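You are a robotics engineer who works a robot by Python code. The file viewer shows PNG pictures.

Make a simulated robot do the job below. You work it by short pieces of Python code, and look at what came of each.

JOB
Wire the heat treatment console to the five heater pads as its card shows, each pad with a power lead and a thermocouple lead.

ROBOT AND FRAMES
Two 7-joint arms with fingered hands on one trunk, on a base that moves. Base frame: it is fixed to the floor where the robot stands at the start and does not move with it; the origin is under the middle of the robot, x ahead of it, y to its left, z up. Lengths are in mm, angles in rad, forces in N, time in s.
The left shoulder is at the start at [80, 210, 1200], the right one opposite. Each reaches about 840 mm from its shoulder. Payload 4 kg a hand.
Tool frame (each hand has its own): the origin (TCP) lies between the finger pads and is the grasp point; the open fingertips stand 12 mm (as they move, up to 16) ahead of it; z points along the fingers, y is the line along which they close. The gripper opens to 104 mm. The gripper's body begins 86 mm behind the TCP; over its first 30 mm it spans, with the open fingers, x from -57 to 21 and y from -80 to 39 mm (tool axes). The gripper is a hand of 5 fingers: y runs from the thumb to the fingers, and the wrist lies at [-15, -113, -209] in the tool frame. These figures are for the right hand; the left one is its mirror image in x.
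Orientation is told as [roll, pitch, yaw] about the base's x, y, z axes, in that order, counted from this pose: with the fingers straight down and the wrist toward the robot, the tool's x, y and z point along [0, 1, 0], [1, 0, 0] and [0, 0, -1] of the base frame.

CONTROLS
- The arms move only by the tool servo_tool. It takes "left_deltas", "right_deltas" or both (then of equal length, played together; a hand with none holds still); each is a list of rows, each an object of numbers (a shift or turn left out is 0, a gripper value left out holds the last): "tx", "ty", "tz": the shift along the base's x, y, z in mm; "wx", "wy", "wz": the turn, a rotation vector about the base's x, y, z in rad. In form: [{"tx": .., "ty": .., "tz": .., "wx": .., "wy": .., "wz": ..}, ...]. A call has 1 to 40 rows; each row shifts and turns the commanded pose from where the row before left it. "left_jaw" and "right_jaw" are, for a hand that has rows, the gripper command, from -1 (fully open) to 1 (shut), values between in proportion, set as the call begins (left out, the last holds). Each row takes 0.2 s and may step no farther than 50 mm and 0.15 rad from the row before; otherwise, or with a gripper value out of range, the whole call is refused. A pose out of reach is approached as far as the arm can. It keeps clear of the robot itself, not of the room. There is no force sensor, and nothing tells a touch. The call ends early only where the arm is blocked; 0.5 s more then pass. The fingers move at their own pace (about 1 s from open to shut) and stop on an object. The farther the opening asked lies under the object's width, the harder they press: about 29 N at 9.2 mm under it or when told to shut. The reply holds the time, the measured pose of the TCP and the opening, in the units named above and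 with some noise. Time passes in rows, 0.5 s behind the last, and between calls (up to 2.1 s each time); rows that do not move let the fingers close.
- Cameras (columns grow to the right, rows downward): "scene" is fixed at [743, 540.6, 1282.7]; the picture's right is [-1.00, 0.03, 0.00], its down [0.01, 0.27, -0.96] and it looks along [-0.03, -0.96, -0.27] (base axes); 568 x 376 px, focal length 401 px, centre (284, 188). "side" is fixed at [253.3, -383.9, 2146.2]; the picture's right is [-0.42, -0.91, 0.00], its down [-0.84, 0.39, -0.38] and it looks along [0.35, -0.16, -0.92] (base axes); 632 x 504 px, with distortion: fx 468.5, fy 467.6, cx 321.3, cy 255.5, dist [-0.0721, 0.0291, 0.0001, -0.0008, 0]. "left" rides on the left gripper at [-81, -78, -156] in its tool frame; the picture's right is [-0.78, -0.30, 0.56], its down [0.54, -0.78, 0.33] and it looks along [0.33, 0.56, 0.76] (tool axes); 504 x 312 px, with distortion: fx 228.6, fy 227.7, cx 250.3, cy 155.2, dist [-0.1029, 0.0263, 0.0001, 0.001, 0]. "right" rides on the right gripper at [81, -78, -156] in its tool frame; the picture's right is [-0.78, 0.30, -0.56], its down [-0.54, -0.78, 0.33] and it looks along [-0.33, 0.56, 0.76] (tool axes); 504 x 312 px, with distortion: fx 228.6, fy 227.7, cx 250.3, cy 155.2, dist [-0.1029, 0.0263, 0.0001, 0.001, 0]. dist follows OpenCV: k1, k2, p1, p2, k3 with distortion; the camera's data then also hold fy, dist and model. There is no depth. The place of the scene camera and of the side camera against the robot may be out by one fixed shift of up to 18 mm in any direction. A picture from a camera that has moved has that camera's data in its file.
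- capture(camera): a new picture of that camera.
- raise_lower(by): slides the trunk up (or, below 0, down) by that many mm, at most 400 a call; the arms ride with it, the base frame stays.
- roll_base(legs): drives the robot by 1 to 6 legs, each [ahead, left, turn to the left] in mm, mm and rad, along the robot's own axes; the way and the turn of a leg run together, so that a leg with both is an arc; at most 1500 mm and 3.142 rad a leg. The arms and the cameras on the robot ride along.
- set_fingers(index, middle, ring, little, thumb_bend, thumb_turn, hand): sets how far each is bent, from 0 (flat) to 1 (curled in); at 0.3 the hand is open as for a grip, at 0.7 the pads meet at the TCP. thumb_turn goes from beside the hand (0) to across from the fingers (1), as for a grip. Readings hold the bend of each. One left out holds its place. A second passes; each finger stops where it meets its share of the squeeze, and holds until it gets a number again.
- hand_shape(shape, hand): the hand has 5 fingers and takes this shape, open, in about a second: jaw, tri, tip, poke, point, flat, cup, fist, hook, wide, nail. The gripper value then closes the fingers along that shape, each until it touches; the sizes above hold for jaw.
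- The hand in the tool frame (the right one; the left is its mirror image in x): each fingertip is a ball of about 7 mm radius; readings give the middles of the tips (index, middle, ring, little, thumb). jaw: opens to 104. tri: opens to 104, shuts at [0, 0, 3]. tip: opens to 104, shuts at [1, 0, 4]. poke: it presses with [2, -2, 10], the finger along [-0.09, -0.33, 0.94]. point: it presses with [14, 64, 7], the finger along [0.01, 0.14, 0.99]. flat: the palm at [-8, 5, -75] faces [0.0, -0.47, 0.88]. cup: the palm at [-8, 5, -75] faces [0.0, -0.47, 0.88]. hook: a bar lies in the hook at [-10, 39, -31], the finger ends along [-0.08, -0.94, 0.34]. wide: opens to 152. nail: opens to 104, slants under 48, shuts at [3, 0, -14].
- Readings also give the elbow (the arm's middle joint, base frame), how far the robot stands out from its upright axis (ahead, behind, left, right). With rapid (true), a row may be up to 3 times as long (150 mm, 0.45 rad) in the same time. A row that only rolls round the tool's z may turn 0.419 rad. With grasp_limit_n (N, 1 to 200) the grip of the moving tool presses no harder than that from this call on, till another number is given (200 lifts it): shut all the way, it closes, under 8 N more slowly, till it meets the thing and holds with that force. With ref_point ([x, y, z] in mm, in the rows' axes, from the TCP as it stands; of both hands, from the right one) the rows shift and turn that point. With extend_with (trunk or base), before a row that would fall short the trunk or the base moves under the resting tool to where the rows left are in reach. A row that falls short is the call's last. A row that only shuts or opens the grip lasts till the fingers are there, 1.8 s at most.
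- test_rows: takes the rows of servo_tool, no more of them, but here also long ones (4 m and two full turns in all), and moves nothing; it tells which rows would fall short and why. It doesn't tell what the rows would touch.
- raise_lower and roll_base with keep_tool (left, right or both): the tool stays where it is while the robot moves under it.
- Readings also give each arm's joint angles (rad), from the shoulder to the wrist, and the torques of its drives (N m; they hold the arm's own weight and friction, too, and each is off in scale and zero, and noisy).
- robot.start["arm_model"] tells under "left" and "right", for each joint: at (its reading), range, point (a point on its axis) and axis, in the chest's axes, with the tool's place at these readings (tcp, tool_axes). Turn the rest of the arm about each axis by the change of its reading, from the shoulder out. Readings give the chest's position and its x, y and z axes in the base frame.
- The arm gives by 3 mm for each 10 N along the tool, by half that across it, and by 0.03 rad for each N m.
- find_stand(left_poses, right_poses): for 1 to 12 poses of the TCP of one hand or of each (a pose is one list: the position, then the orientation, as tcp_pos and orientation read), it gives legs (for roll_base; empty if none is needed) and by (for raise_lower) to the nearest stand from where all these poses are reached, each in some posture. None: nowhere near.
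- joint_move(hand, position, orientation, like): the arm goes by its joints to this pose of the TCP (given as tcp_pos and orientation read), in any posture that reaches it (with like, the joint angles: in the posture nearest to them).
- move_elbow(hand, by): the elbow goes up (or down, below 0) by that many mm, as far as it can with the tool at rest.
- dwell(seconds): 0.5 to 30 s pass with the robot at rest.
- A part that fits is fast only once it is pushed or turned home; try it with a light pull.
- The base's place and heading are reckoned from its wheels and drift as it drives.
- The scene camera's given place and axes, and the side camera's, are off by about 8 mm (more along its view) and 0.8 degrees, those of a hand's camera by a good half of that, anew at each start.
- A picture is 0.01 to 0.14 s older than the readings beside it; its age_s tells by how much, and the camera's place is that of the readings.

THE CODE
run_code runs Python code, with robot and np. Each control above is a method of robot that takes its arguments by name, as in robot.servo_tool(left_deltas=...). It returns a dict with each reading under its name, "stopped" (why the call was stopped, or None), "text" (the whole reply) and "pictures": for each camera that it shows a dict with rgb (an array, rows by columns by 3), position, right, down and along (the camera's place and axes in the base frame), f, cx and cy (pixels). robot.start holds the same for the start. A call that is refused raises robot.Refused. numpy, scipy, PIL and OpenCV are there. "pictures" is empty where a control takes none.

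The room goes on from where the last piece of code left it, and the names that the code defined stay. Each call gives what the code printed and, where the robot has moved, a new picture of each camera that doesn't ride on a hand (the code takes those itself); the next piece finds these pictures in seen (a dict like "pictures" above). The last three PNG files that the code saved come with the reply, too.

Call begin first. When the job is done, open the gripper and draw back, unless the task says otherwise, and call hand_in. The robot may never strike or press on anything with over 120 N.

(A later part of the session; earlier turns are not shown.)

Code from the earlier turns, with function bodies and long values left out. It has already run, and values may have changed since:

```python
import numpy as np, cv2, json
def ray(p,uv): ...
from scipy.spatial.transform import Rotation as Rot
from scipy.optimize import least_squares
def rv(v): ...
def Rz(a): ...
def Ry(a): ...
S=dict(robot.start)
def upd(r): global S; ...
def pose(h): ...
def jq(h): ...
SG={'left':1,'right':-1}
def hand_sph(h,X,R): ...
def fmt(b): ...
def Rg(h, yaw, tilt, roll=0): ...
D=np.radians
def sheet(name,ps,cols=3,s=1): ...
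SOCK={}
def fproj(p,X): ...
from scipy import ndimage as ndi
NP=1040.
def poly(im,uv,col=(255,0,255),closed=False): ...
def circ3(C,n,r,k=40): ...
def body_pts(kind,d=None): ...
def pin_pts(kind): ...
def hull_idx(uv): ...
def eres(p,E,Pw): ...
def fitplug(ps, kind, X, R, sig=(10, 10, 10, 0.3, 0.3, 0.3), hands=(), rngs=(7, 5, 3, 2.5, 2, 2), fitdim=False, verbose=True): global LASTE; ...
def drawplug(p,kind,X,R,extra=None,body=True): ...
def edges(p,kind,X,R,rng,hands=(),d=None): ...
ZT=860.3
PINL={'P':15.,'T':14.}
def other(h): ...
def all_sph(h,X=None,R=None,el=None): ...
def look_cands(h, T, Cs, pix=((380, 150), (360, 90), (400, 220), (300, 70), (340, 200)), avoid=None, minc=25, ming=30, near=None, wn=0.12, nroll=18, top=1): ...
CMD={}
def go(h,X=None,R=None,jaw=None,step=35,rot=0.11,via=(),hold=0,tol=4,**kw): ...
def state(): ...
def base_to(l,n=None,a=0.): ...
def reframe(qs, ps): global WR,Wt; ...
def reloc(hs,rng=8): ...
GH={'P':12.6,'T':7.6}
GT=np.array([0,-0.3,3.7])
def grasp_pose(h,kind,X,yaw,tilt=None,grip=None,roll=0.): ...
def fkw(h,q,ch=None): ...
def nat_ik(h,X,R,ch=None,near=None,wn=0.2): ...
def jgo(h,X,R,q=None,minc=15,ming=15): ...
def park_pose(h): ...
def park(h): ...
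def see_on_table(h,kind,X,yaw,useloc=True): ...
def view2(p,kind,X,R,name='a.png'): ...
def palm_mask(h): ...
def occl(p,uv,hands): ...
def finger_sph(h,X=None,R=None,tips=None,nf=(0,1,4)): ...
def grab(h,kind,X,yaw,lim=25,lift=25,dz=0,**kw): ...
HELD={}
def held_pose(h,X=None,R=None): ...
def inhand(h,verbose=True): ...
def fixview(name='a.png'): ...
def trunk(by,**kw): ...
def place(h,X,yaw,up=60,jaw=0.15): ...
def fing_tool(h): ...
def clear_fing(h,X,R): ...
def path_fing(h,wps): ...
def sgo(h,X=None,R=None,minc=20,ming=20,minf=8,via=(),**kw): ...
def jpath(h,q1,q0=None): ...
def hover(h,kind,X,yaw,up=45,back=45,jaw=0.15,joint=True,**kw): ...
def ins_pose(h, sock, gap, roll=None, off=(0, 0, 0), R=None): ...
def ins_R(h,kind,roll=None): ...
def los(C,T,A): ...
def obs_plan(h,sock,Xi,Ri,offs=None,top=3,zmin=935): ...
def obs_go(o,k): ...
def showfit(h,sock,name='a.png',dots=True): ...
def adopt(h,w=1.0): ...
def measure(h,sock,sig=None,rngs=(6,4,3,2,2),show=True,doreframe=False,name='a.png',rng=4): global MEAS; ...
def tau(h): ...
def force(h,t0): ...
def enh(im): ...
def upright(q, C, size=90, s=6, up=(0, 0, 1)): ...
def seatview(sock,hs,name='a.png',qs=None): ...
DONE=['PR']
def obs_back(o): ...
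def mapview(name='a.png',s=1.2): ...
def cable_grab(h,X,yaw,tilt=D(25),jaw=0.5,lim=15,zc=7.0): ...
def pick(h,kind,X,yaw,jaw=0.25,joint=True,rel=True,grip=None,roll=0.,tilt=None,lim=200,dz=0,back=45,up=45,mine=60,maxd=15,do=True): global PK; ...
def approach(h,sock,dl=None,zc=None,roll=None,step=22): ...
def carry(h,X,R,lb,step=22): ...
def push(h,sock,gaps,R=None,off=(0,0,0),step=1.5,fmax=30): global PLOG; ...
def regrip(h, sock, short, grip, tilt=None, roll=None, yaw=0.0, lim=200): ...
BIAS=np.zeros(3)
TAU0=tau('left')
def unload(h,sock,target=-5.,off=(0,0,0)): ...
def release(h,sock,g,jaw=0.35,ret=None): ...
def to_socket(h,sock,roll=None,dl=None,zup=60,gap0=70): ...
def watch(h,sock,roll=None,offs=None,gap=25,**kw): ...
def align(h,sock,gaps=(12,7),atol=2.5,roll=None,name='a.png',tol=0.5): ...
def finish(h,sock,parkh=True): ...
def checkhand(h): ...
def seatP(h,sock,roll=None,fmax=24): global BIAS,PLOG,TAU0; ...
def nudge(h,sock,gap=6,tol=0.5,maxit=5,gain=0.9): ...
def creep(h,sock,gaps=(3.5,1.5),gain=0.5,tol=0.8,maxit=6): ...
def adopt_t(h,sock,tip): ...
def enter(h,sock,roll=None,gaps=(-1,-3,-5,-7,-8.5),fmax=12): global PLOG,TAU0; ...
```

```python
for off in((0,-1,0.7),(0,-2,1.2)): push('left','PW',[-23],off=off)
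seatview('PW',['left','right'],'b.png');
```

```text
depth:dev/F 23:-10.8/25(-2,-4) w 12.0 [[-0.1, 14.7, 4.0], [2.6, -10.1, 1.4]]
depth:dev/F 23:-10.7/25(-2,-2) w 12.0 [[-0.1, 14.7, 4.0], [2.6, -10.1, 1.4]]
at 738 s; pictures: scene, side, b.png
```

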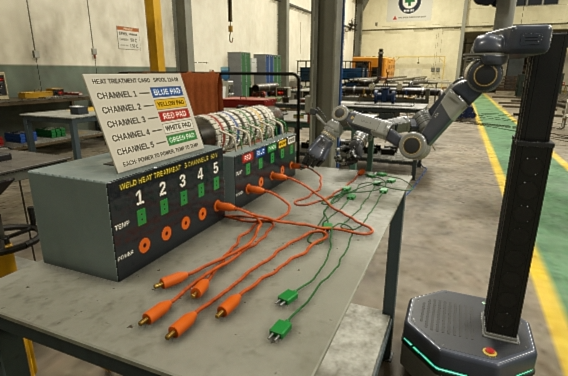

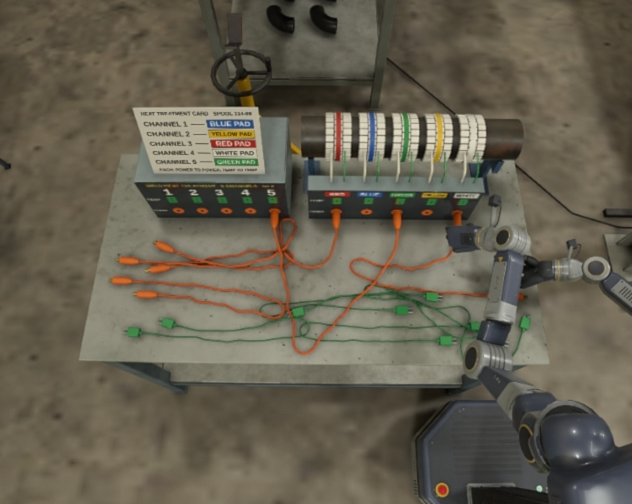

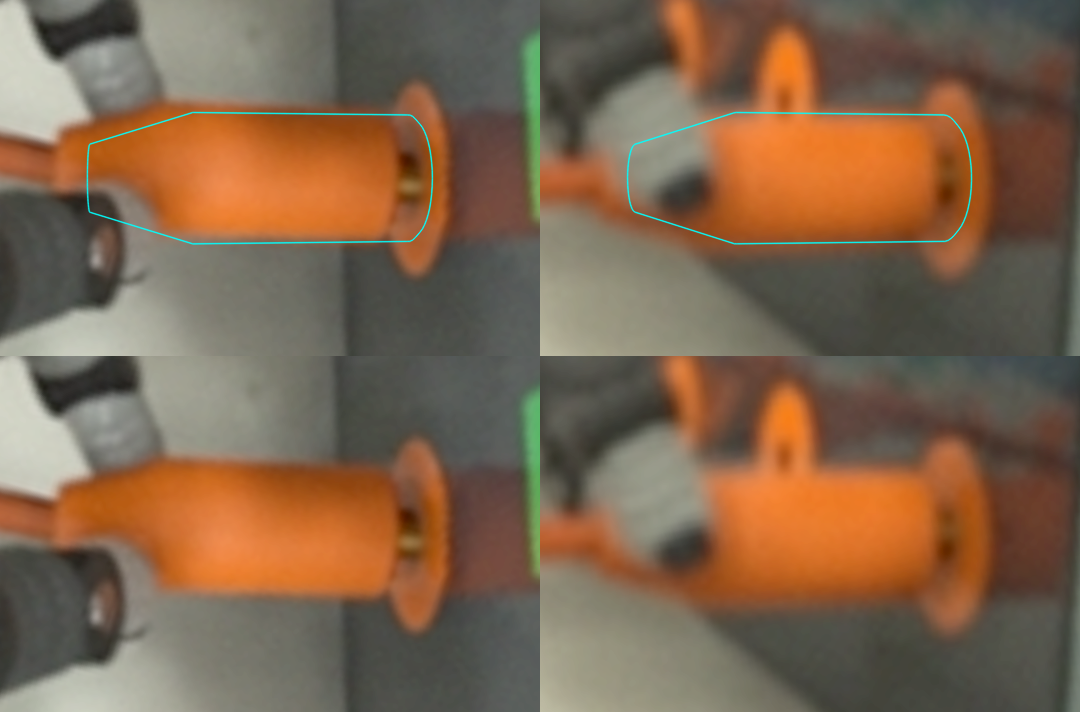

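```python
for off in((0,-3,1.8),(0,-4,2.2),(0,-5,2.2)):
    push('left','PW',[-23],off=off)
    if PLOG[-1][2][0]<21: break
seatview('PW',['left','right'],'b.png');
```

```text
depth:dev/F 23:-10.5/23(-3,-2) w 12.1 [[-0.1, 14.7, 4.0], [2.6, -10.1, 1.4]]
depth:dev/F 23:-6.5/16(-4,-1) w 12.2 [[-0.1, 14.7, 4.0], [1.2, -10.3, 2.0]]
at 739 s; pictures: scene, side, b.png
```

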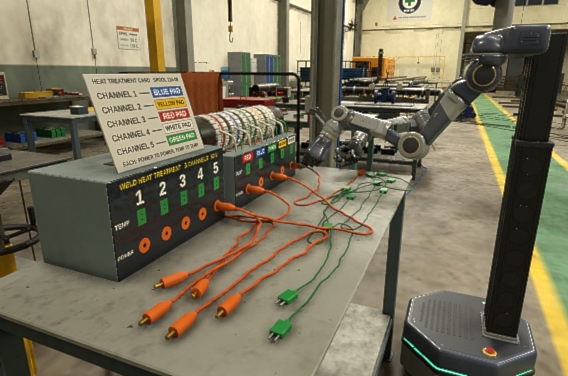

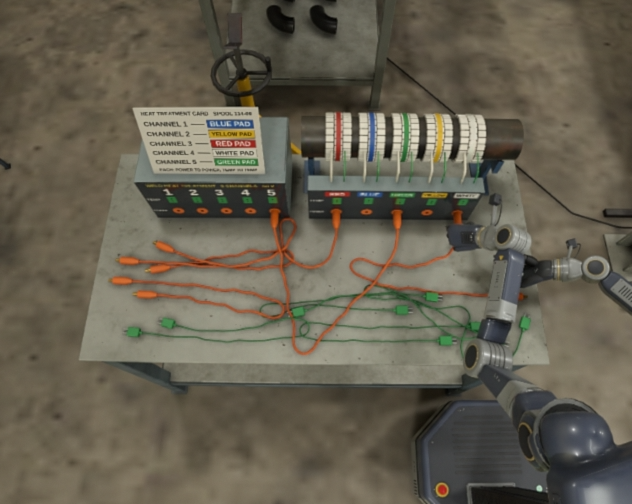

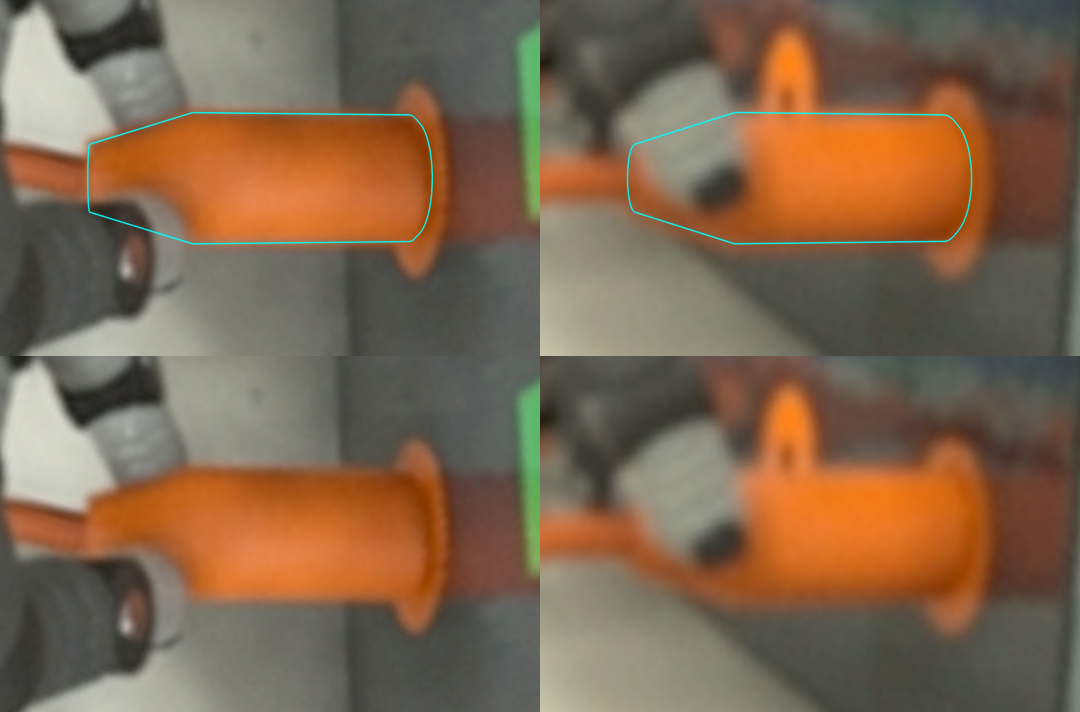

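```python
push('left','PW',[-24],off=(0,-3,1.5))
finish('left','PW',parkh=False)
base_to(-760)
pick('left','P',(772,-820),D(-102),lim=25,do=False,jaw=0.3);mapview('c.png',1.0)
```

```text
depth:dev/F 24:-7.4/17(-3,-1) w 12.1 [[-0.1, 14.7, 4.0], [1.2, -10.3, 2.0]]
pulled with 4.1 N at 12.9 dev [ 0.8 -0.   0.1]
base [315.429, -755.882, 0.004] dt 2.2
q=[0.64, 0.29, -1.0, 1.7, 0.61, -1.08, 0.35] m=0.86 cl=112 cb=51 el=[443.0, -486.0, 969.0]
loc2 left 2 PY TW med 0.00 max 0.00 [-0.5  0.  -0.5] [-0.6  0.8  0.4]
reloc failed
loc2 left 2 PY TW med 0.01 max 0.01 [-0.4  0.  -0.4] [-0.5  1.   0.4]
fit [ 793.6 -806.3  871.2] axis [-0.043, -0.999, -0.003] [(102, 109, 0.13)] 
yaw -92.5
look first
at 760 s; pictures: scene, side, b.png, a.png, c.png
```

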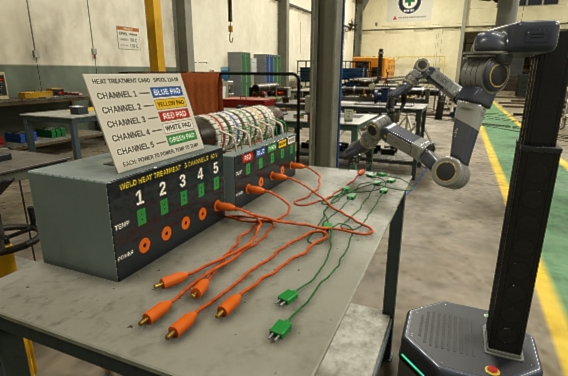

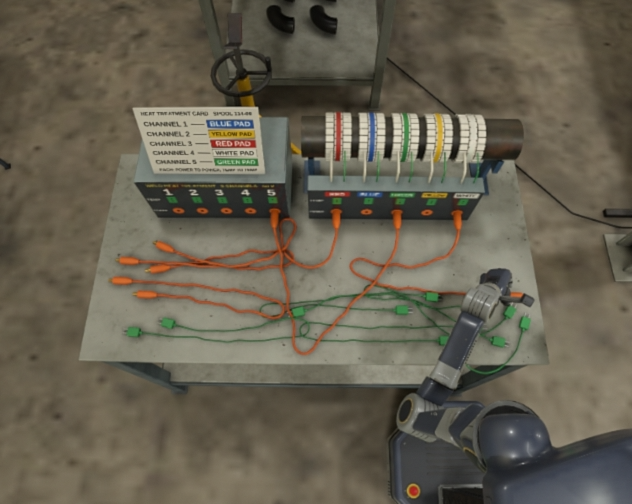

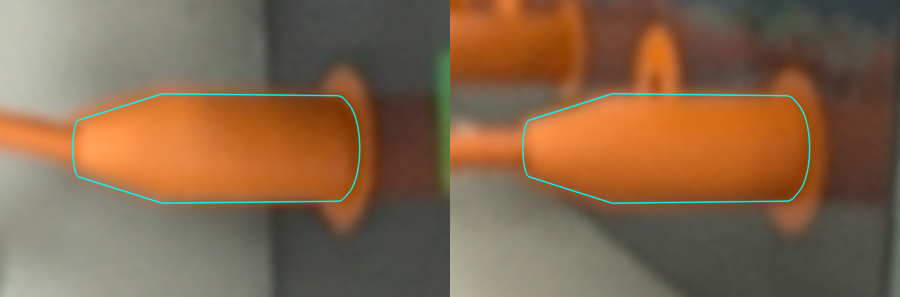

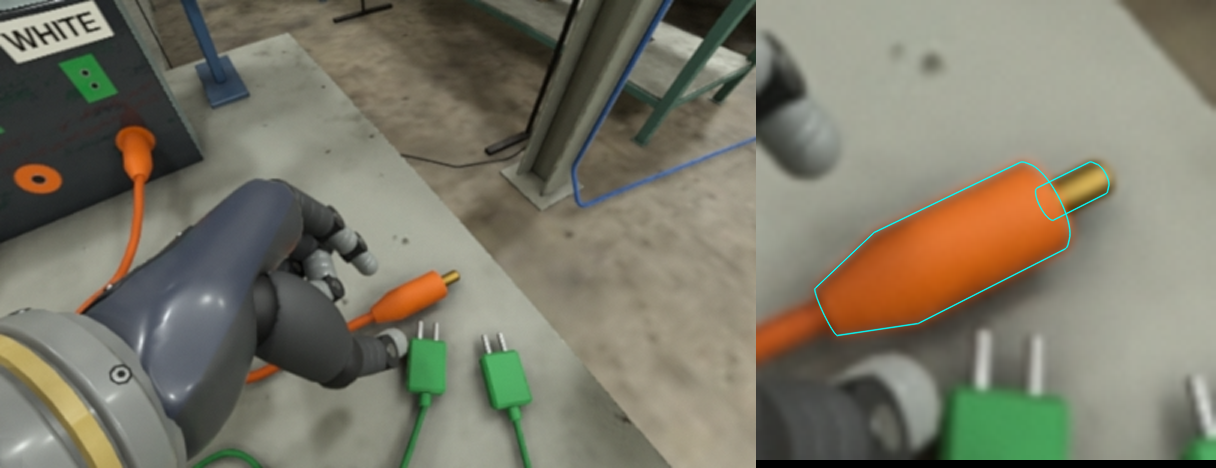

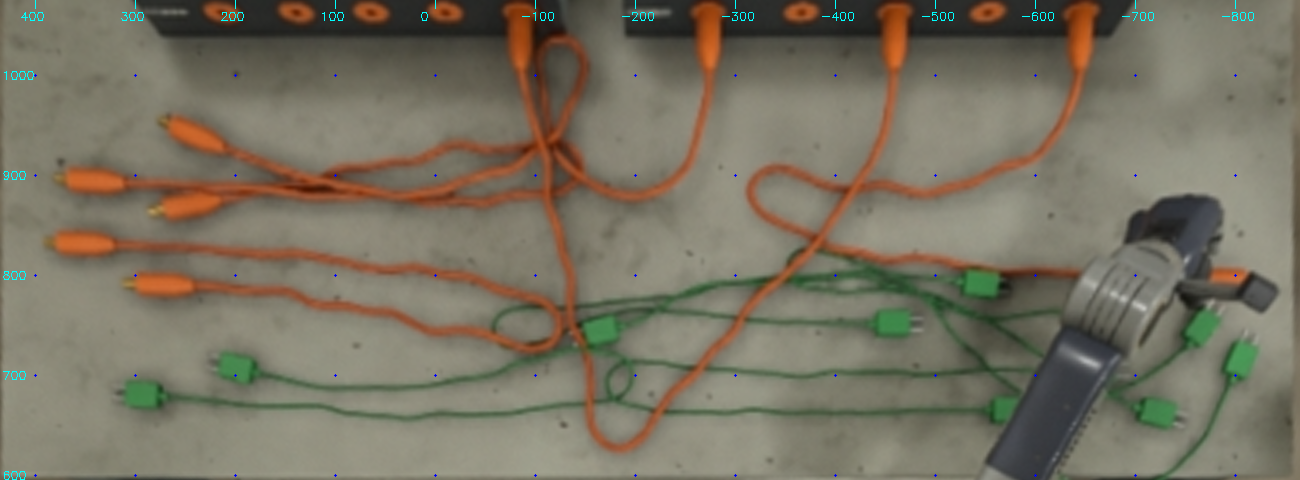

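```python
Xp,yw=PK
Xg,R=grasp_pose('left','P',Xp,yw,grip=22);Xg=Xg+[0,0,5]
go('left',Xg+[0,0,30],R);go('left',Xg,R,step=10,hold=1);go('left',jaw=0.55,hold=3,grasp_limit_n=6)
go('left',Xg+[38,5,0],R,step=6,hold=1);go('left',jaw=0.25,hold=3);go('left',Xg+[38,5,40],R,step=12)
ok=pick('left','P',Xp+[38,5,0],yw,lim=25,joint=False,rel=False,maxd=25)
if ok:
    checkhand('left');sgo('left',CMD['left'][0]+[10,20,120],step=20)
    sgo('left',(880,-740,1300),step=25,hold=3);fixview()
```

```text
loc2 left 3 PY TY TW med 0.06 max 0.06 [-1.4 -0.5 -0.3] [ 0.5  0.5 -0.1]
fit [ 837.2 -805.6  871.2] axis [0.171, -0.985, -0.006] [(103, 111, 0.13)] 
yaw -80.1
down err [-0.2 -0.3  0.5]
width 13.0 [[-1.4, 11.9, 3.7], [8.0, -1.7, -58.1], [0.1, -17.0, 2.7]]
width 13.1 [[-1.4, 11.9, 3.7], [8.0, -1.7, -58.1], [0.1, -17.0, 2.7]]
in hand: shift [-0.8 -2.  -0.1] turn deg [1.7 2.2 1.2] edges 60 w 13.1
at 783 s; pictures: scene, side, p.png, a.png
```

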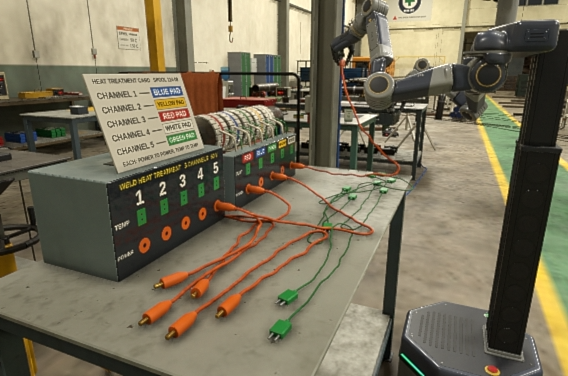

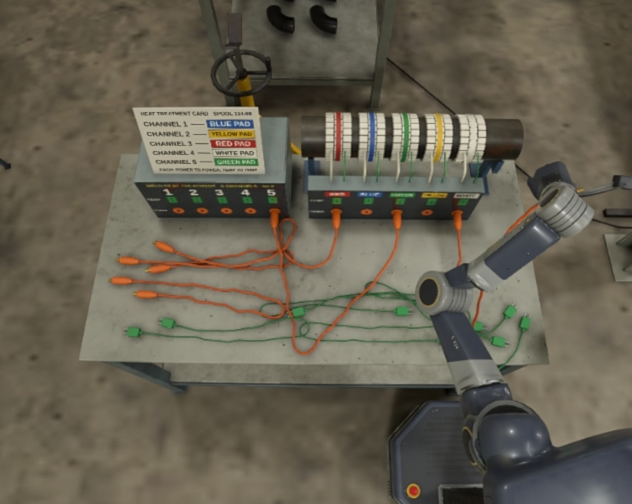

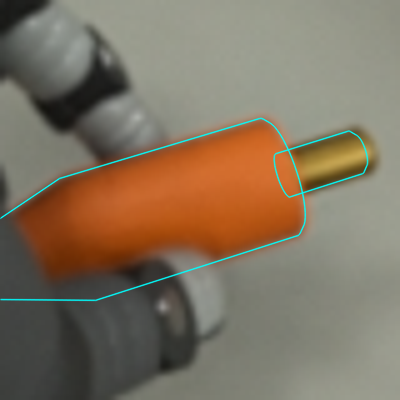

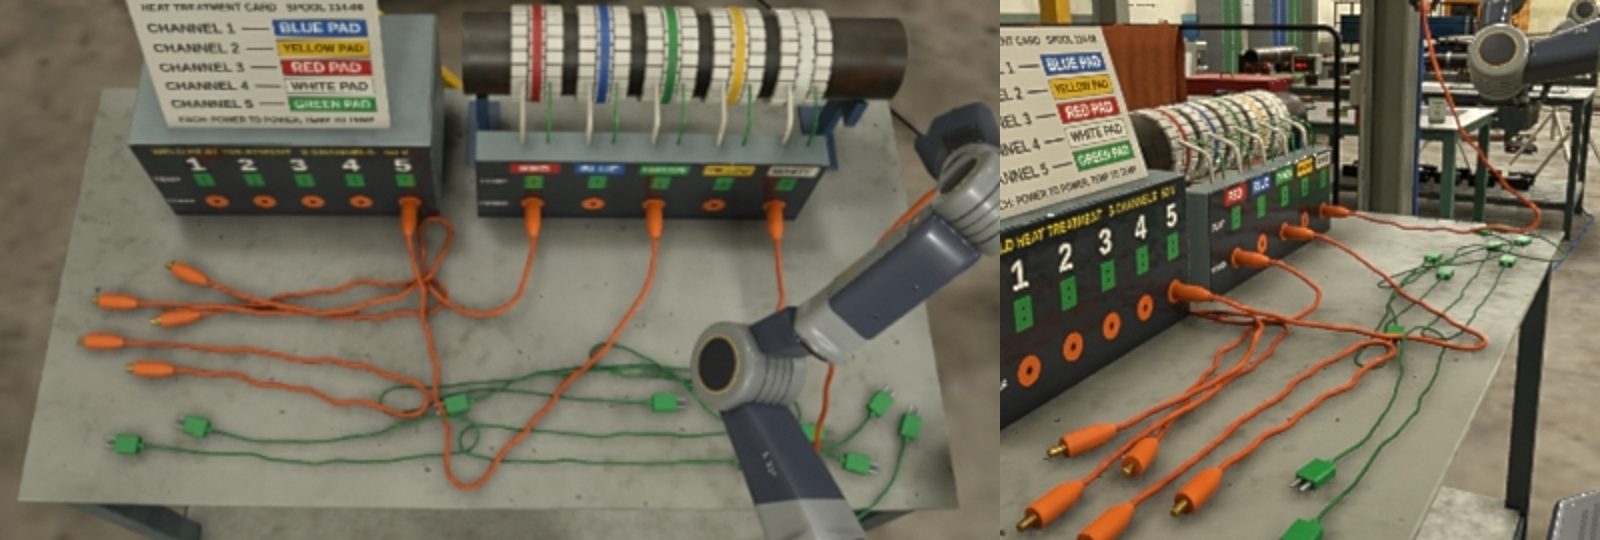

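```python
X,R=ins_pose('left','P4',70)
carry('left',np.array([880,-200,1200.]),R,-420)
to_socket('left','P4',zup=90);fixview('c.png');watch('left','P4',gap=30);state()
```

```text
base [322.079, -643.633, 0.005] dt 2.6
base [319.606, -531.329, -0.001] dt 2.5
base [316.336, -421.294, 0.004] dt 2.6
base [320.812, -330.613, 0.004] dt 2.5
base [322.784, -248.347, -0.0] dt 2.4
0.52 [ 882.7 -112.2  948.3] [-2.16, 1.16, 2.21] q=[0.29, 0.83, -1.31, 1.02, 2.01, -0.7, 2.1] m=0.85 cl=97 cb=106 el=[607.0, -539.0, 1057.0] c 36 g 34 [-110. -290.   50.] (380, 150) (36, 34, 948)
loc [(9, [-0.5, 1.0, -0.6]), (13, [1.2, 1.3, -0.3])] reframe [ 0.2 -1.3  0. ] yaw -0.0010
TIP [-34.    6.3  17.6] yaw 10.9 pitch 27.6  hand-cmd [-0.4  0.6 -0.1] edges [58, 62] w 12.4
left [969.1 -15.2 910.9] [0.55, 1.27, -1.75, 1.23, 0.68, -1.31, 2.75] el [ 635.5  125.3 1179.9] w 12.4
right [ 884.  -109.1  947.5] [0.26, 0.78, -1.2, 1.03, 1.89, -0.74, 2.12] el [ 593.  -528.2 1041. ] w 9.2
chest [ 326.3 -248.3 1262.2]
at 820 s; pictures: scene, side, c.png, a.png
```

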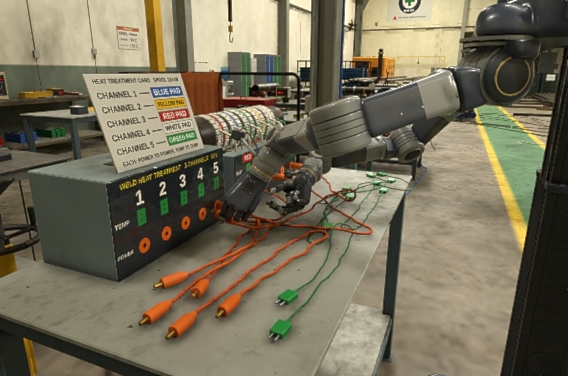

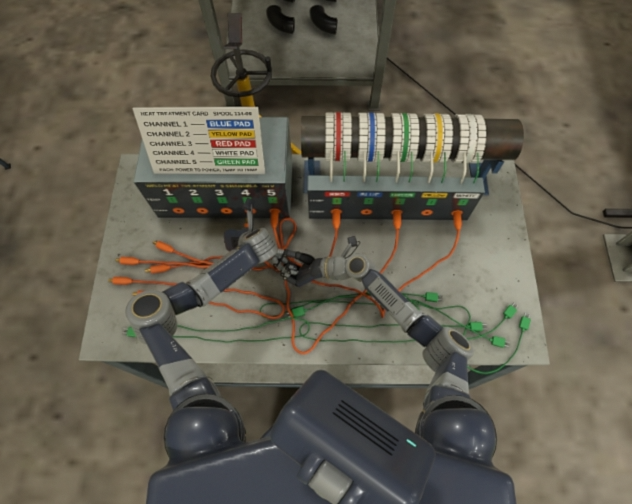

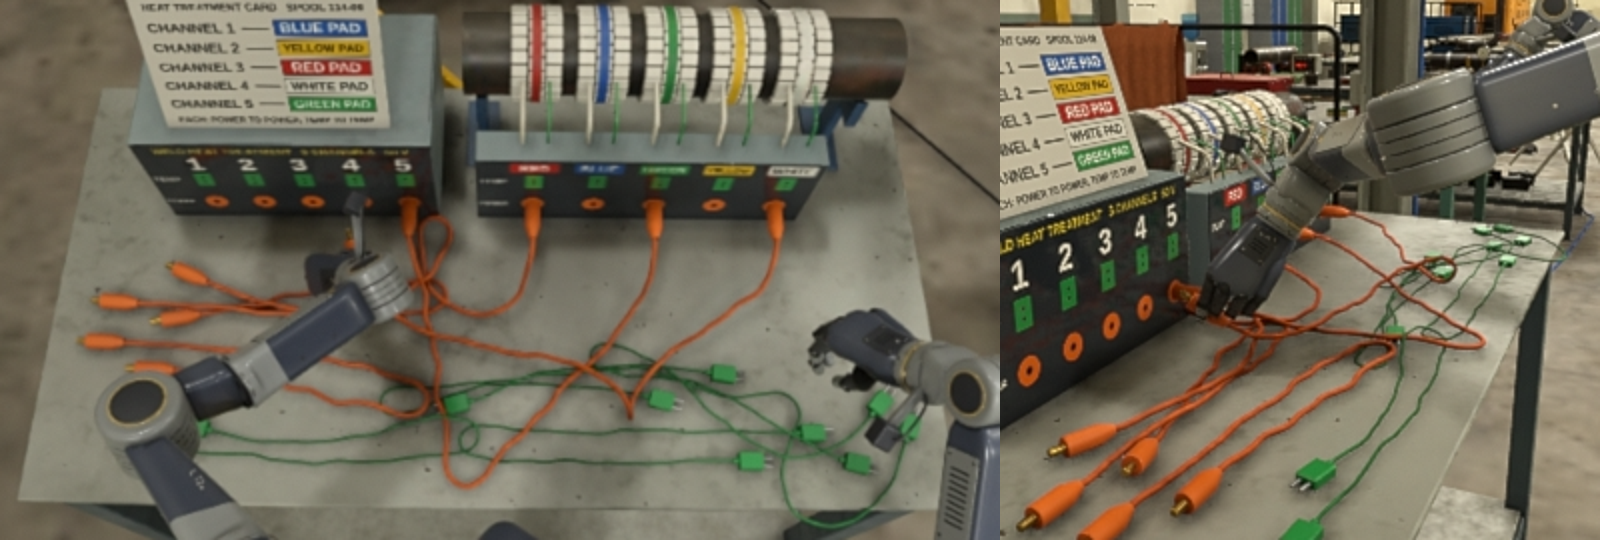

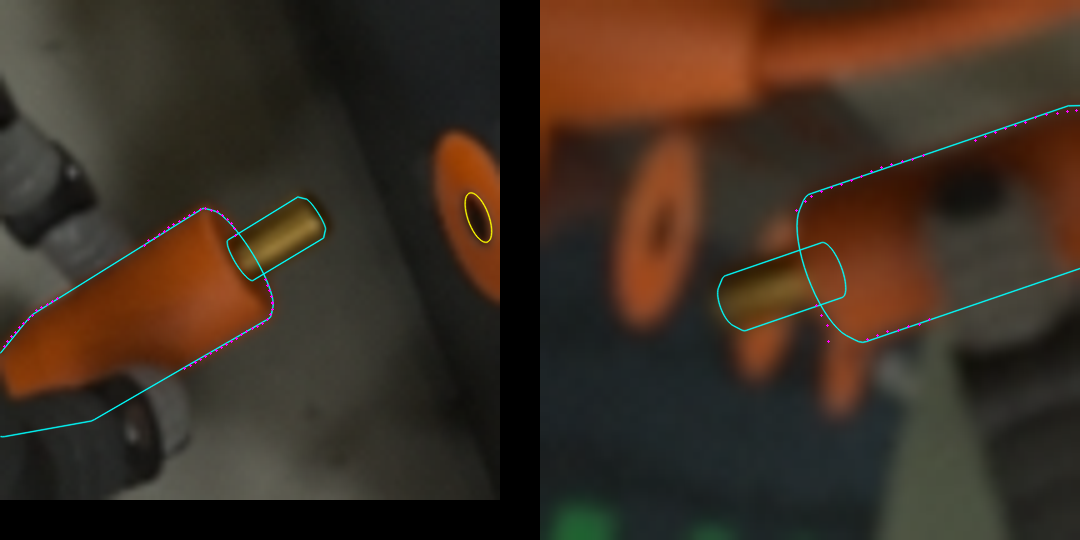

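```python
def plug_sph():
    C=[];r=[]
    for s in DONE:
        for d in((5,15,25,35,45,55,70,90) if s[0]=='P' else(5,15,25,35,50,65)):
            C.append(SOCK[s]+[-d,0,0]);r.append((11 if d<40 else 7 if d<60 else 4) if s[0]=='P' else(12 if d<36 else 3))
    return np.array(C),np.array(r,float)
def obs_plan(h,sock,Xi,Ri,offs=None,top=3,zmin=935,ming=25):
    o=other(h);b=nat_ik(h,Xi,Ri,near=jq(h),wn=2);A=all_sph(h,Xi,Ri,b[5]);T=SOCK[sock]+[-15,0,0];s=SG[o]
    A2=all_sph(h);PS=plug_sph();AA=(np.vstack([A[0],A2[0],PS[0]]),np.r_[A[1],A2[1],PS[1]-8]);H=hand_sph(h,Xi,Ri)
    offs=offs or [(dn,s*dl,dz) for dn,dl in((-90,200),(-110,240),(-110,290),(-140,290),(-120,330)) for dz in(50,90,130,170)]
    Cs=[T+d for d in offs if los(T+d,T,H)>3 and min(los(T+d,T+[e,0,0],PS) for e in(12,0,-15))>9]
    c=look_cands(o,T,Cs,avoid=AA,ming=ming,minc=30,top=200,wn=0.03,pix=((380,150),(340,100),(400,220),(330,190),(300,70)))
    c=[k for k in c if k[1][2]>zmin and k[3][1][5]<0]
    c.sort(key=lambda k:-(k[0]-np.linalg.norm(Cs[k[6]]-T)/600-(Cs[k[6]][2]-T[2])/800))
    for k in c[:top]: print(round(k[0],2),k[1],fmt(k[3]),'c %.0f g %.0f'%k[4:6],Cs[k[6]]-T,k[7])
    return c
def flatten(h,n,l,yaw=0.,tilt=D(36)):
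    k=HELD[h][0];R=Rg(h,yaw,tilt);Xg=np.array([n,l,ZT+GH[k]])-R@GT
    sgo(h,Xg+[0,0,35],R,step=12,minc=3,minf=3);go(h,Xg+[0,0,-0.5],R,step=4,hold=2);print('flatten err',pose(h)[0]-Xg,S[h+'_gripper_width'])
    g=np.linalg.norm(HELD[h][1]-GT);HELD[h]=(k,GT+R.T@Rz(yaw)[:,0]*g,R.T@Rz(yaw))
    go(h,Xg+[0,0,38],R,step=8,hold=1)
adopt('left')
X,R=CMD['right'];sgo('right',X+[-20,-70,60],R,ming=10)
flatten('left',985,10)
X,R=ins_pose('left','P4',35);sgo('left',X,R,step=12)
watch('left','P4',gap=28);state()
```

```text
Traceback (most recent call last):
  File "code86", line 25, in <module>
    flatten('left',985,10)
    ~~~~~~~^^^^^^^^^^^^^^^
  File "code86", line 20, in flatten
    sgo(h,Xg+[0,0,35],R,step=12,minc=3,minf=3);go(h,Xg+[0,0,-0.5],R,step=4,hold=2);print('flatten err',pose(h)[0]-Xg,S[h+'_gripper_width'])
    ~~~^^^^^^^^^^^^^^^^^^^^^^^^^^^^^^^^^^^^^^^
  File "code44", line 23, in sgo
    if c<min(minc,clear_hand(h,X0,Ra)-.5) or g<ming or f<min(minf,clear_fing(h,X0,Ra)-.5): raise Exception('path clearance %.0f gap %.0f fingers %.0f'%(c,g,f))
                                                                                           ^^^^^^^^^^^^^^^^^^^^^^^^^^^^^^^^^^^^^^^^^^^^^^^^^^^^^^^^^^^^^^^^^^^^
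Exception: path clearance 39 gap 15 fingers 47
at 821 s; pictures: scene, side
```

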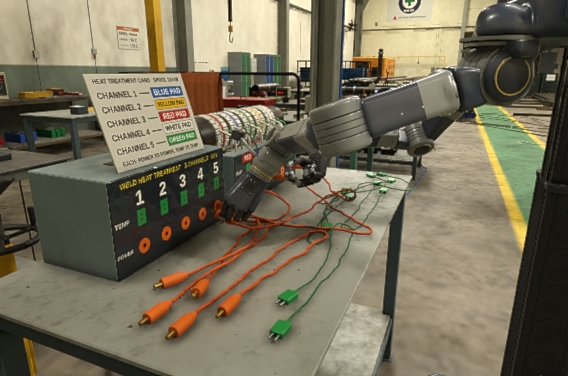

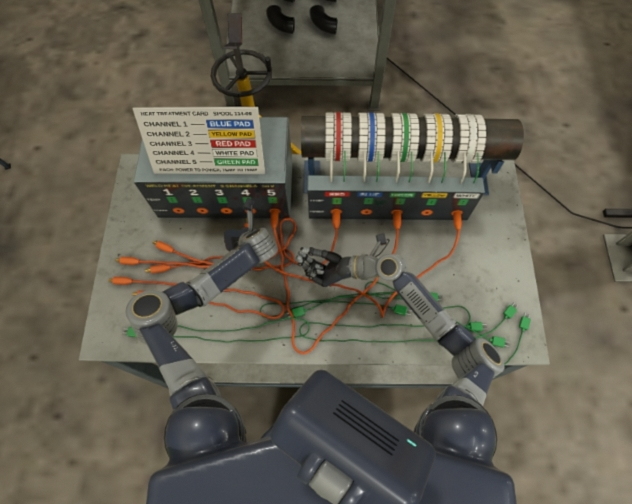

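```python
X,R=CMD['right'];sgo('right',X+[-20,-90,0],R,ming=10)
flatten('left',985,10)
X,R=ins_pose('left','P4',35);sgo('left',X,R,step=12)
watch('left','P4',gap=28);state()
```

```text
flatten err [0.5 0.3 0.1] 12.5
0.67 [ 875.8 -132.3  955.6] q=[0.35, 0.9, -1.33, 1.22, 1.44, -0.81, 2.38] m=0.63 cl=157 cb=121 el=[615.0, -554.0, 1075.0] c 59 g 38 [-110. -290.  130.] (380, 150)
loc [(11, [0.6, 0.8, -1.7]), (14, [0.2, 0.7, -0.2])] reframe [ 0.2 -0.9  0.2] yaw -0.0008
TIP [-29.9   4.4  13.1] yaw 7.7 pitch 18.6  hand-cmd [0.1 0.8 0.8] edges [66, 63] w 12.6
left [969.2 -15.1 912.9] [0.57, 1.18, -1.66, 1.26, 0.53, -1.35, 2.74] el [ 625.6  129.2 1149.7] w 12.6
right [ 875.2 -129.6  954.4] [0.33, 0.85, -1.24, 1.23, 1.38, -0.86, 2.38] el [ 606.8 -549.9 1060.1] w 9.2
chest [ 325.6 -248.4 1262.3]
at 837 s; pictures: scene, side, a.png
```

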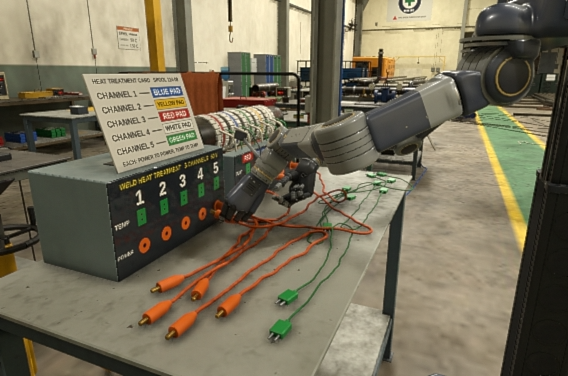

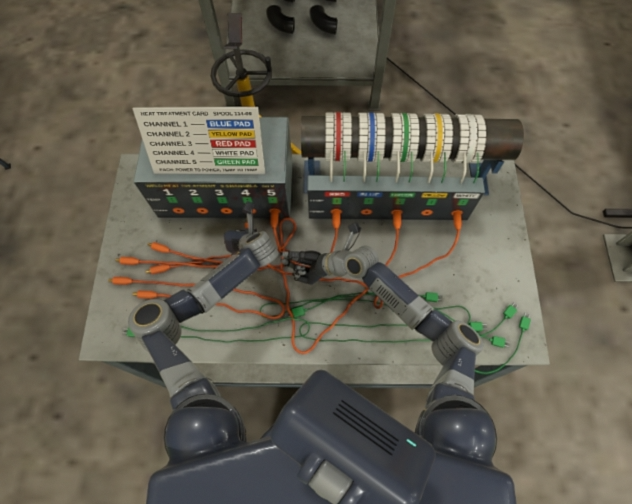

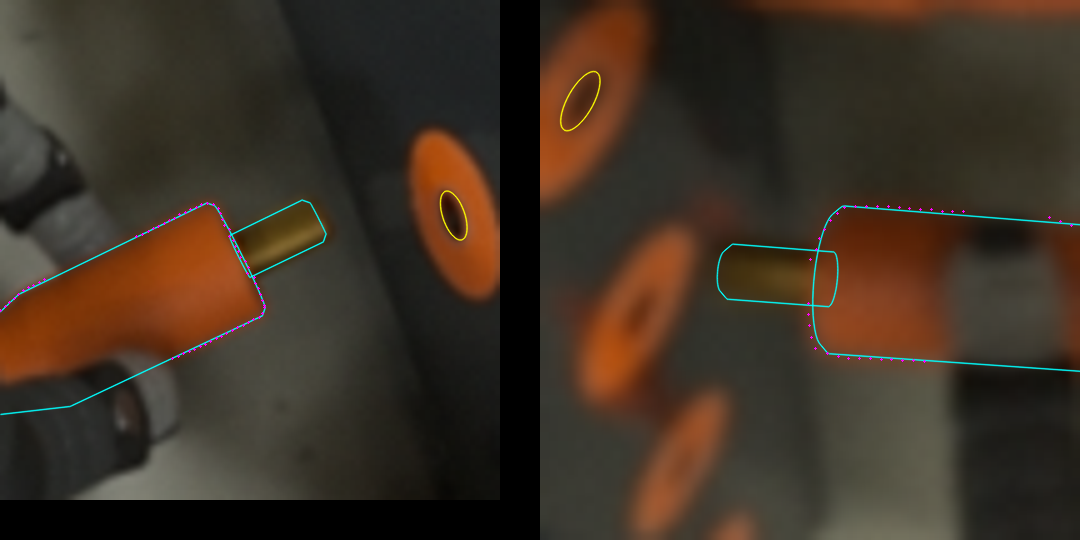

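```python
adopt('left');go('left',jaw=1,hold=3,grasp_limit_n=200)
measure('left','P4',show=False);adopt('left')
X,R=CMD['left'];Xp,Rp=held_pose('left')
R2=Rz(-D(4))@Ry(D(8))@R;sgo('left',X+[0,-2,-3],R2,step=5,rot=0.04,hold=3)
measure('left','P4',show=False);adopt('left')
upd(robot.dwell(seconds=3));measure('left','P4');print(np.degrees(np.arcsin(CMD['left'][1][0,2])))
sheet('b.png',MEAS['qs'],2,1.5)
```

```text
loc [(11, [0.6, -0.1, -1.5]), (14, [0.1, -0.1, 0.1])] TIP [-30.2   6.8  14.6] yaw 10.7 pitch 20.5  hand-cmd [0.  0.9 0.8] edges [66, 63] w 11.9
loc [(7, [-0.1, -1.2, -0.3]), (15, [0.0, -0.3, 0.2])] TIP [-30.   -1.9   8.4] yaw 1.1 pitch 17.1  hand-cmd [0.3 0.7 1.2] edges [66, 64] w 11.5
loc [(7, [-0.1, -1.2, -0.3]), (15, [0.0, -0.3, 0.1])] TIP [-29.6   2.5   9.3] yaw 7.7 pitch 18.1  hand-cmd [0.2 0.8 1.1] edges [64, 64] w 11.5
27.242535343624358
at 853 s; pictures: scene, side, a.png, b.png
```

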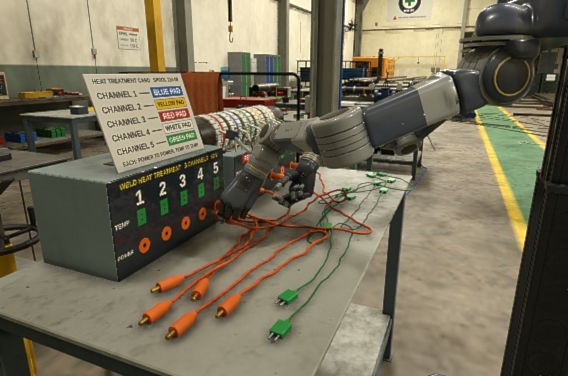

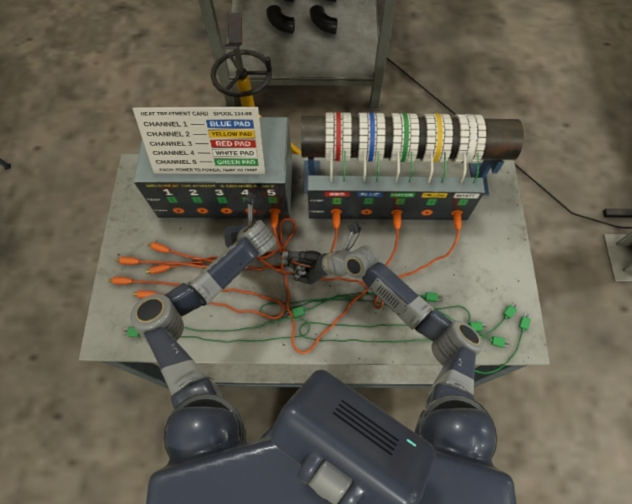

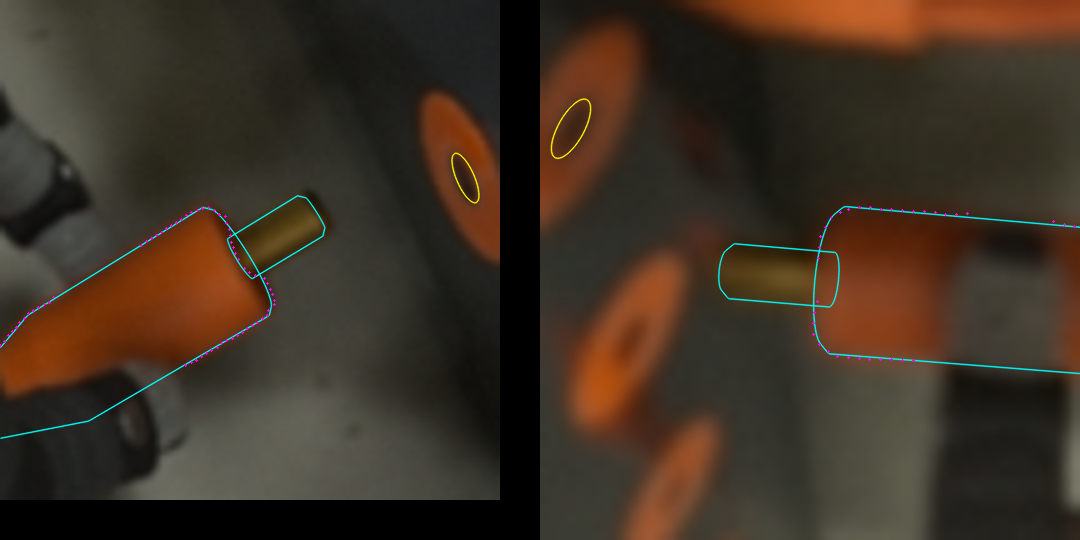

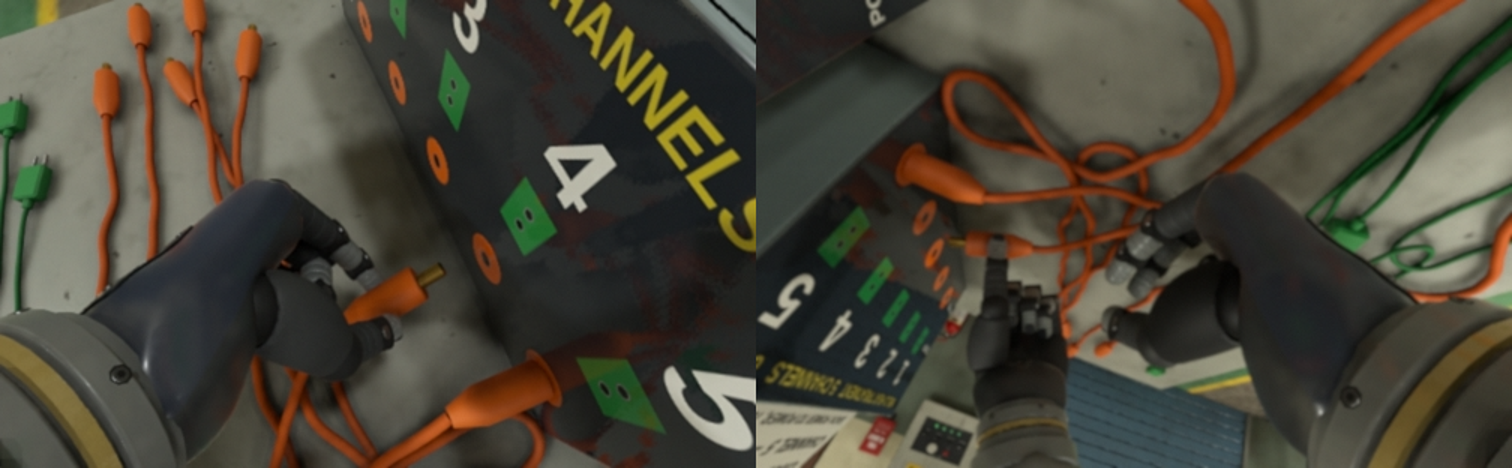

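```python
def pin_edges(p,kind,X,R,rng,hands=()):
    out=[];ub=fproj(p,X+body_pts(kind)@R.T);hb=ub[hull_idx(ub)].astype(np.float32)
    facing=(p['position']-X)@R[:,0]>0
    if 'f32' not in p: p['f32']=np.asarray(p['rgb']).astype(np.float32)
    PP=pin_pts(kind);hulls=[]
    for B in PP:
        uv=fproj(p,X+B@R.T);hulls.append(uv[hull_idx(uv)].astype(np.float32))
    for ip,B in enumerate(PP):
        Pw=X+B@R.T;uv=fproj(p,Pw);ix=hull_idx(uv);a=uv[ix];b=np.roll(a,-1,0);L=np.linalg.norm(b-a,axis=1);cum=np.r_[0,np.cumsum(L)]
        s=np.arange(0,cum[-1],0.8);j=np.clip(np.searchsorted(cum,s,side='right')-1,0,len(ix)-1);t=(s-cum[j])/np.maximum(L[j],1e-9)
        i0=ix[j];i1=np.roll(ix,-1)[j];q=uv[i0]*(1-t[:,None])+uv[i1]*t[:,None];xl=B[i0,0]*(1-t)+B[i1,0]*t;nw=Pw[i0,0]*(1-t)+Pw[i1,0]*t
        tg=(b-a)[j]/np.maximum(L[j],1e-9)[:,None];nr=np.c_[tg[:,1],-tg[:,0]];nr*=np.sign(((q-a.mean(0))*nr).sum(1))[:,None]
        ok=(xl>1.5)&(nw<NP-0.5)&np.array([cv2.pointPolygonTest(hb,(float(u),float(v)),True)<-1.5 for u,v in q])
        for jp,hh in enumerate(hulls):
            if jp!=ip: ok&=np.array([cv2.pointPolygonTest(hh,(float(u),float(v)),True)<-1.0 for u,v in q])
        o=np.arange(-rng-1.5,rng+1.51,0.25);pts=q[:,None]+nr[:,None]*o[None,:,None]
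        v=np.stack([ndi.map_coordinates(np.sqrt(p['f32'][...,c]+4)*12,[pts[...,1],pts[...,0]],order=1,mode='nearest') for c in range(3)],-1)
        v=ndi.gaussian_filter1d(v,1.0,axis=0,mode='wrap')
        g=np.linalg.norm(ndi.gaussian_filter1d(v,1.5,axis=1,order=1),axis=2)*4
        gg=g*(np.abs(o)<=rng)[None]*np.exp(-0.5*(o/rng)**2)[None];k=gg.argmax(1);ar=np.arange(len(k))
        for _ in range(3): k=np.clip(k+np.sign(g[ar,k+1]-g[ar,k-1]).astype(int)*(np.maximum(g[ar,k+1],g[ar,k-1])>g[ar,k]),1,len(o)-2)
        pk=g[ar,k];ok&=(pk>5)&(g[ar,k+1]<=pk)&(g[ar,k-1]<=pk)&(np.abs(o[k])<=rng)
        w=np.clip(g-0.6*pk[:,None],0,None)*(np.abs(o[None]-o[k][:,None])<=1.0);off=(w*o).sum(1)/np.maximum(w.sum(1),1e-9);e=q+nr*off[:,None]
        if hands: ok&=~occl(p,e,hands)
        out.append(dict(i0=i0[ok],i1=i1[ok],t=t[ok],nr=nr[ok],e=e[ok],B=B))
    return out
def fitplug(ps,kind,X,R,sig=(10,10,10,.3,.3,.3),hands=(),rngs=(7,5,3,2.5,2,2),verbose=True,pins=True,pinw=0.7):
    X0=np.array(X,float);Ra=R.copy();sig=np.array(sig,float);n=len(ps);v=np.zeros(6+2*n);B0=body_pts(kind)
    P_=lambda v:(X0+Ra@v[:3],Ra@rv(v[3:6]))
    for rng in rngs:
        X,R=P_(v);Es=[edges(p,kind,X,R,rng,hands) for p in ps]
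        Ps=[pin_edges(p,kind,X,R,(2.5 if rng>2 else 1.5) if kind=='P' else 1.25,hands) if pins and rng<=3 else [] for p in ps]
        def f(v):
            X,R=P_(v);Pw=X+B0@R.T
            out=[(eres(p,E,Pw)+v[6+i])/(0.22*rng) for i,(p,E) in enumerate(zip(ps,Es)) if E is not None and len(E['t'])]
            out+=[pinw*(eres(p,E,X+E['B']@R.T)+v[6+n+i])/(0.22*rng) for i,p in enumerate(ps) for E in Ps[i] if len(E['t'])]
            return np.concatenate(out+[v[:6]/sig,v[6:6+n]/0.12,v[6+n:]/0.2])
        v=least_squares(f,v,loss='cauchy',x_scale=np.r_[1,1,1,.03,.03,.03,np.ones(2*n)],max_nfev=20).x
    X,R=P_(v)
    global LASTE,LASTP;LASTE=Es;LASTP=Ps
    if verbose: print('fit',X,'axis',np.round(R[:,0],3).tolist(),[len(E['t']) if E else 0 for E in Es],[sum(len(E['t']) for E in Pp) for Pp in Ps])
    return X,R
def showfit(h,sock,name='a.png',dots=True):
    k=HELD[h][0];Xf,Rf=MEAS['X'],MEAS['R'];ims=[]
    for i,(q,E) in enumerate(zip(MEAS['qs'],MEAS['E'])):
        im,tf=upright(q,Xf+Rf[:,0]*3,size=75,s=7);drawplug(q,k,Xf,Rf)(im,tf)
        for dz in((0,) if k=='P' else(-5.55,5.55)): poly(im,tf(circ3(SOCK[sock]+[0,0,dz],(1,0,0),4.75 if k=='P' else 2.5)),(255,255,0))
        if dots:
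            for EE in([E] if E is not None else [])+LASTP[i]:
                for e in EE['e']:
                    o,v=ray(q,e);cv2.circle(im,tuple(np.round(tf(o+v*200)[0]).astype(int)),1,(255,0,255),-1)
        ims.append(im)
    sheet(name,ims,2)
X,R=CMD['left'];sgo('left',X,Ry(-D(6))@R,rot=0.04,hold=3);k,t,Q=HELD['left'];HELD['left']=(k,CMD['left'][1].T@(MEAS['X']-X),CMD['left'][1].T@MEAS['R'])
for i in range(3): measure('left','P4',rngs=(5,4,3,3,2,2,2),show=i==2);adopt('left')
```

```text
loc [(9, [0.5, -1.2, -0.2]), (14, [0.1, -0.1, 0.2])] TIP [-30.3   3.5  13.3] yaw 8.5 pitch 23.5  hand-cmd [-0.1  1.5  1.1] edges [66, 66] w 11.5
loc [(9, [0.6, -1.2, -0.3]), (14, [0.1, -0.1, 0.1])] TIP [-30.3   1.6  12.1] yaw 5.4 pitch 22.3  hand-cmd [-0.   1.4  1.2] edges [64, 64] w 11.5
loc [(9, [0.5, -1.2, -0.2]), (14, [0.1, -0.1, 0.1])] TIP [-29.8   1.7  11.1] yaw 5.8 pitch 20.8  hand-cmd [-0.   1.4  1.2] edges [62, 65] w 11.5
at 865 s; pictures: scene, side, a.png
```

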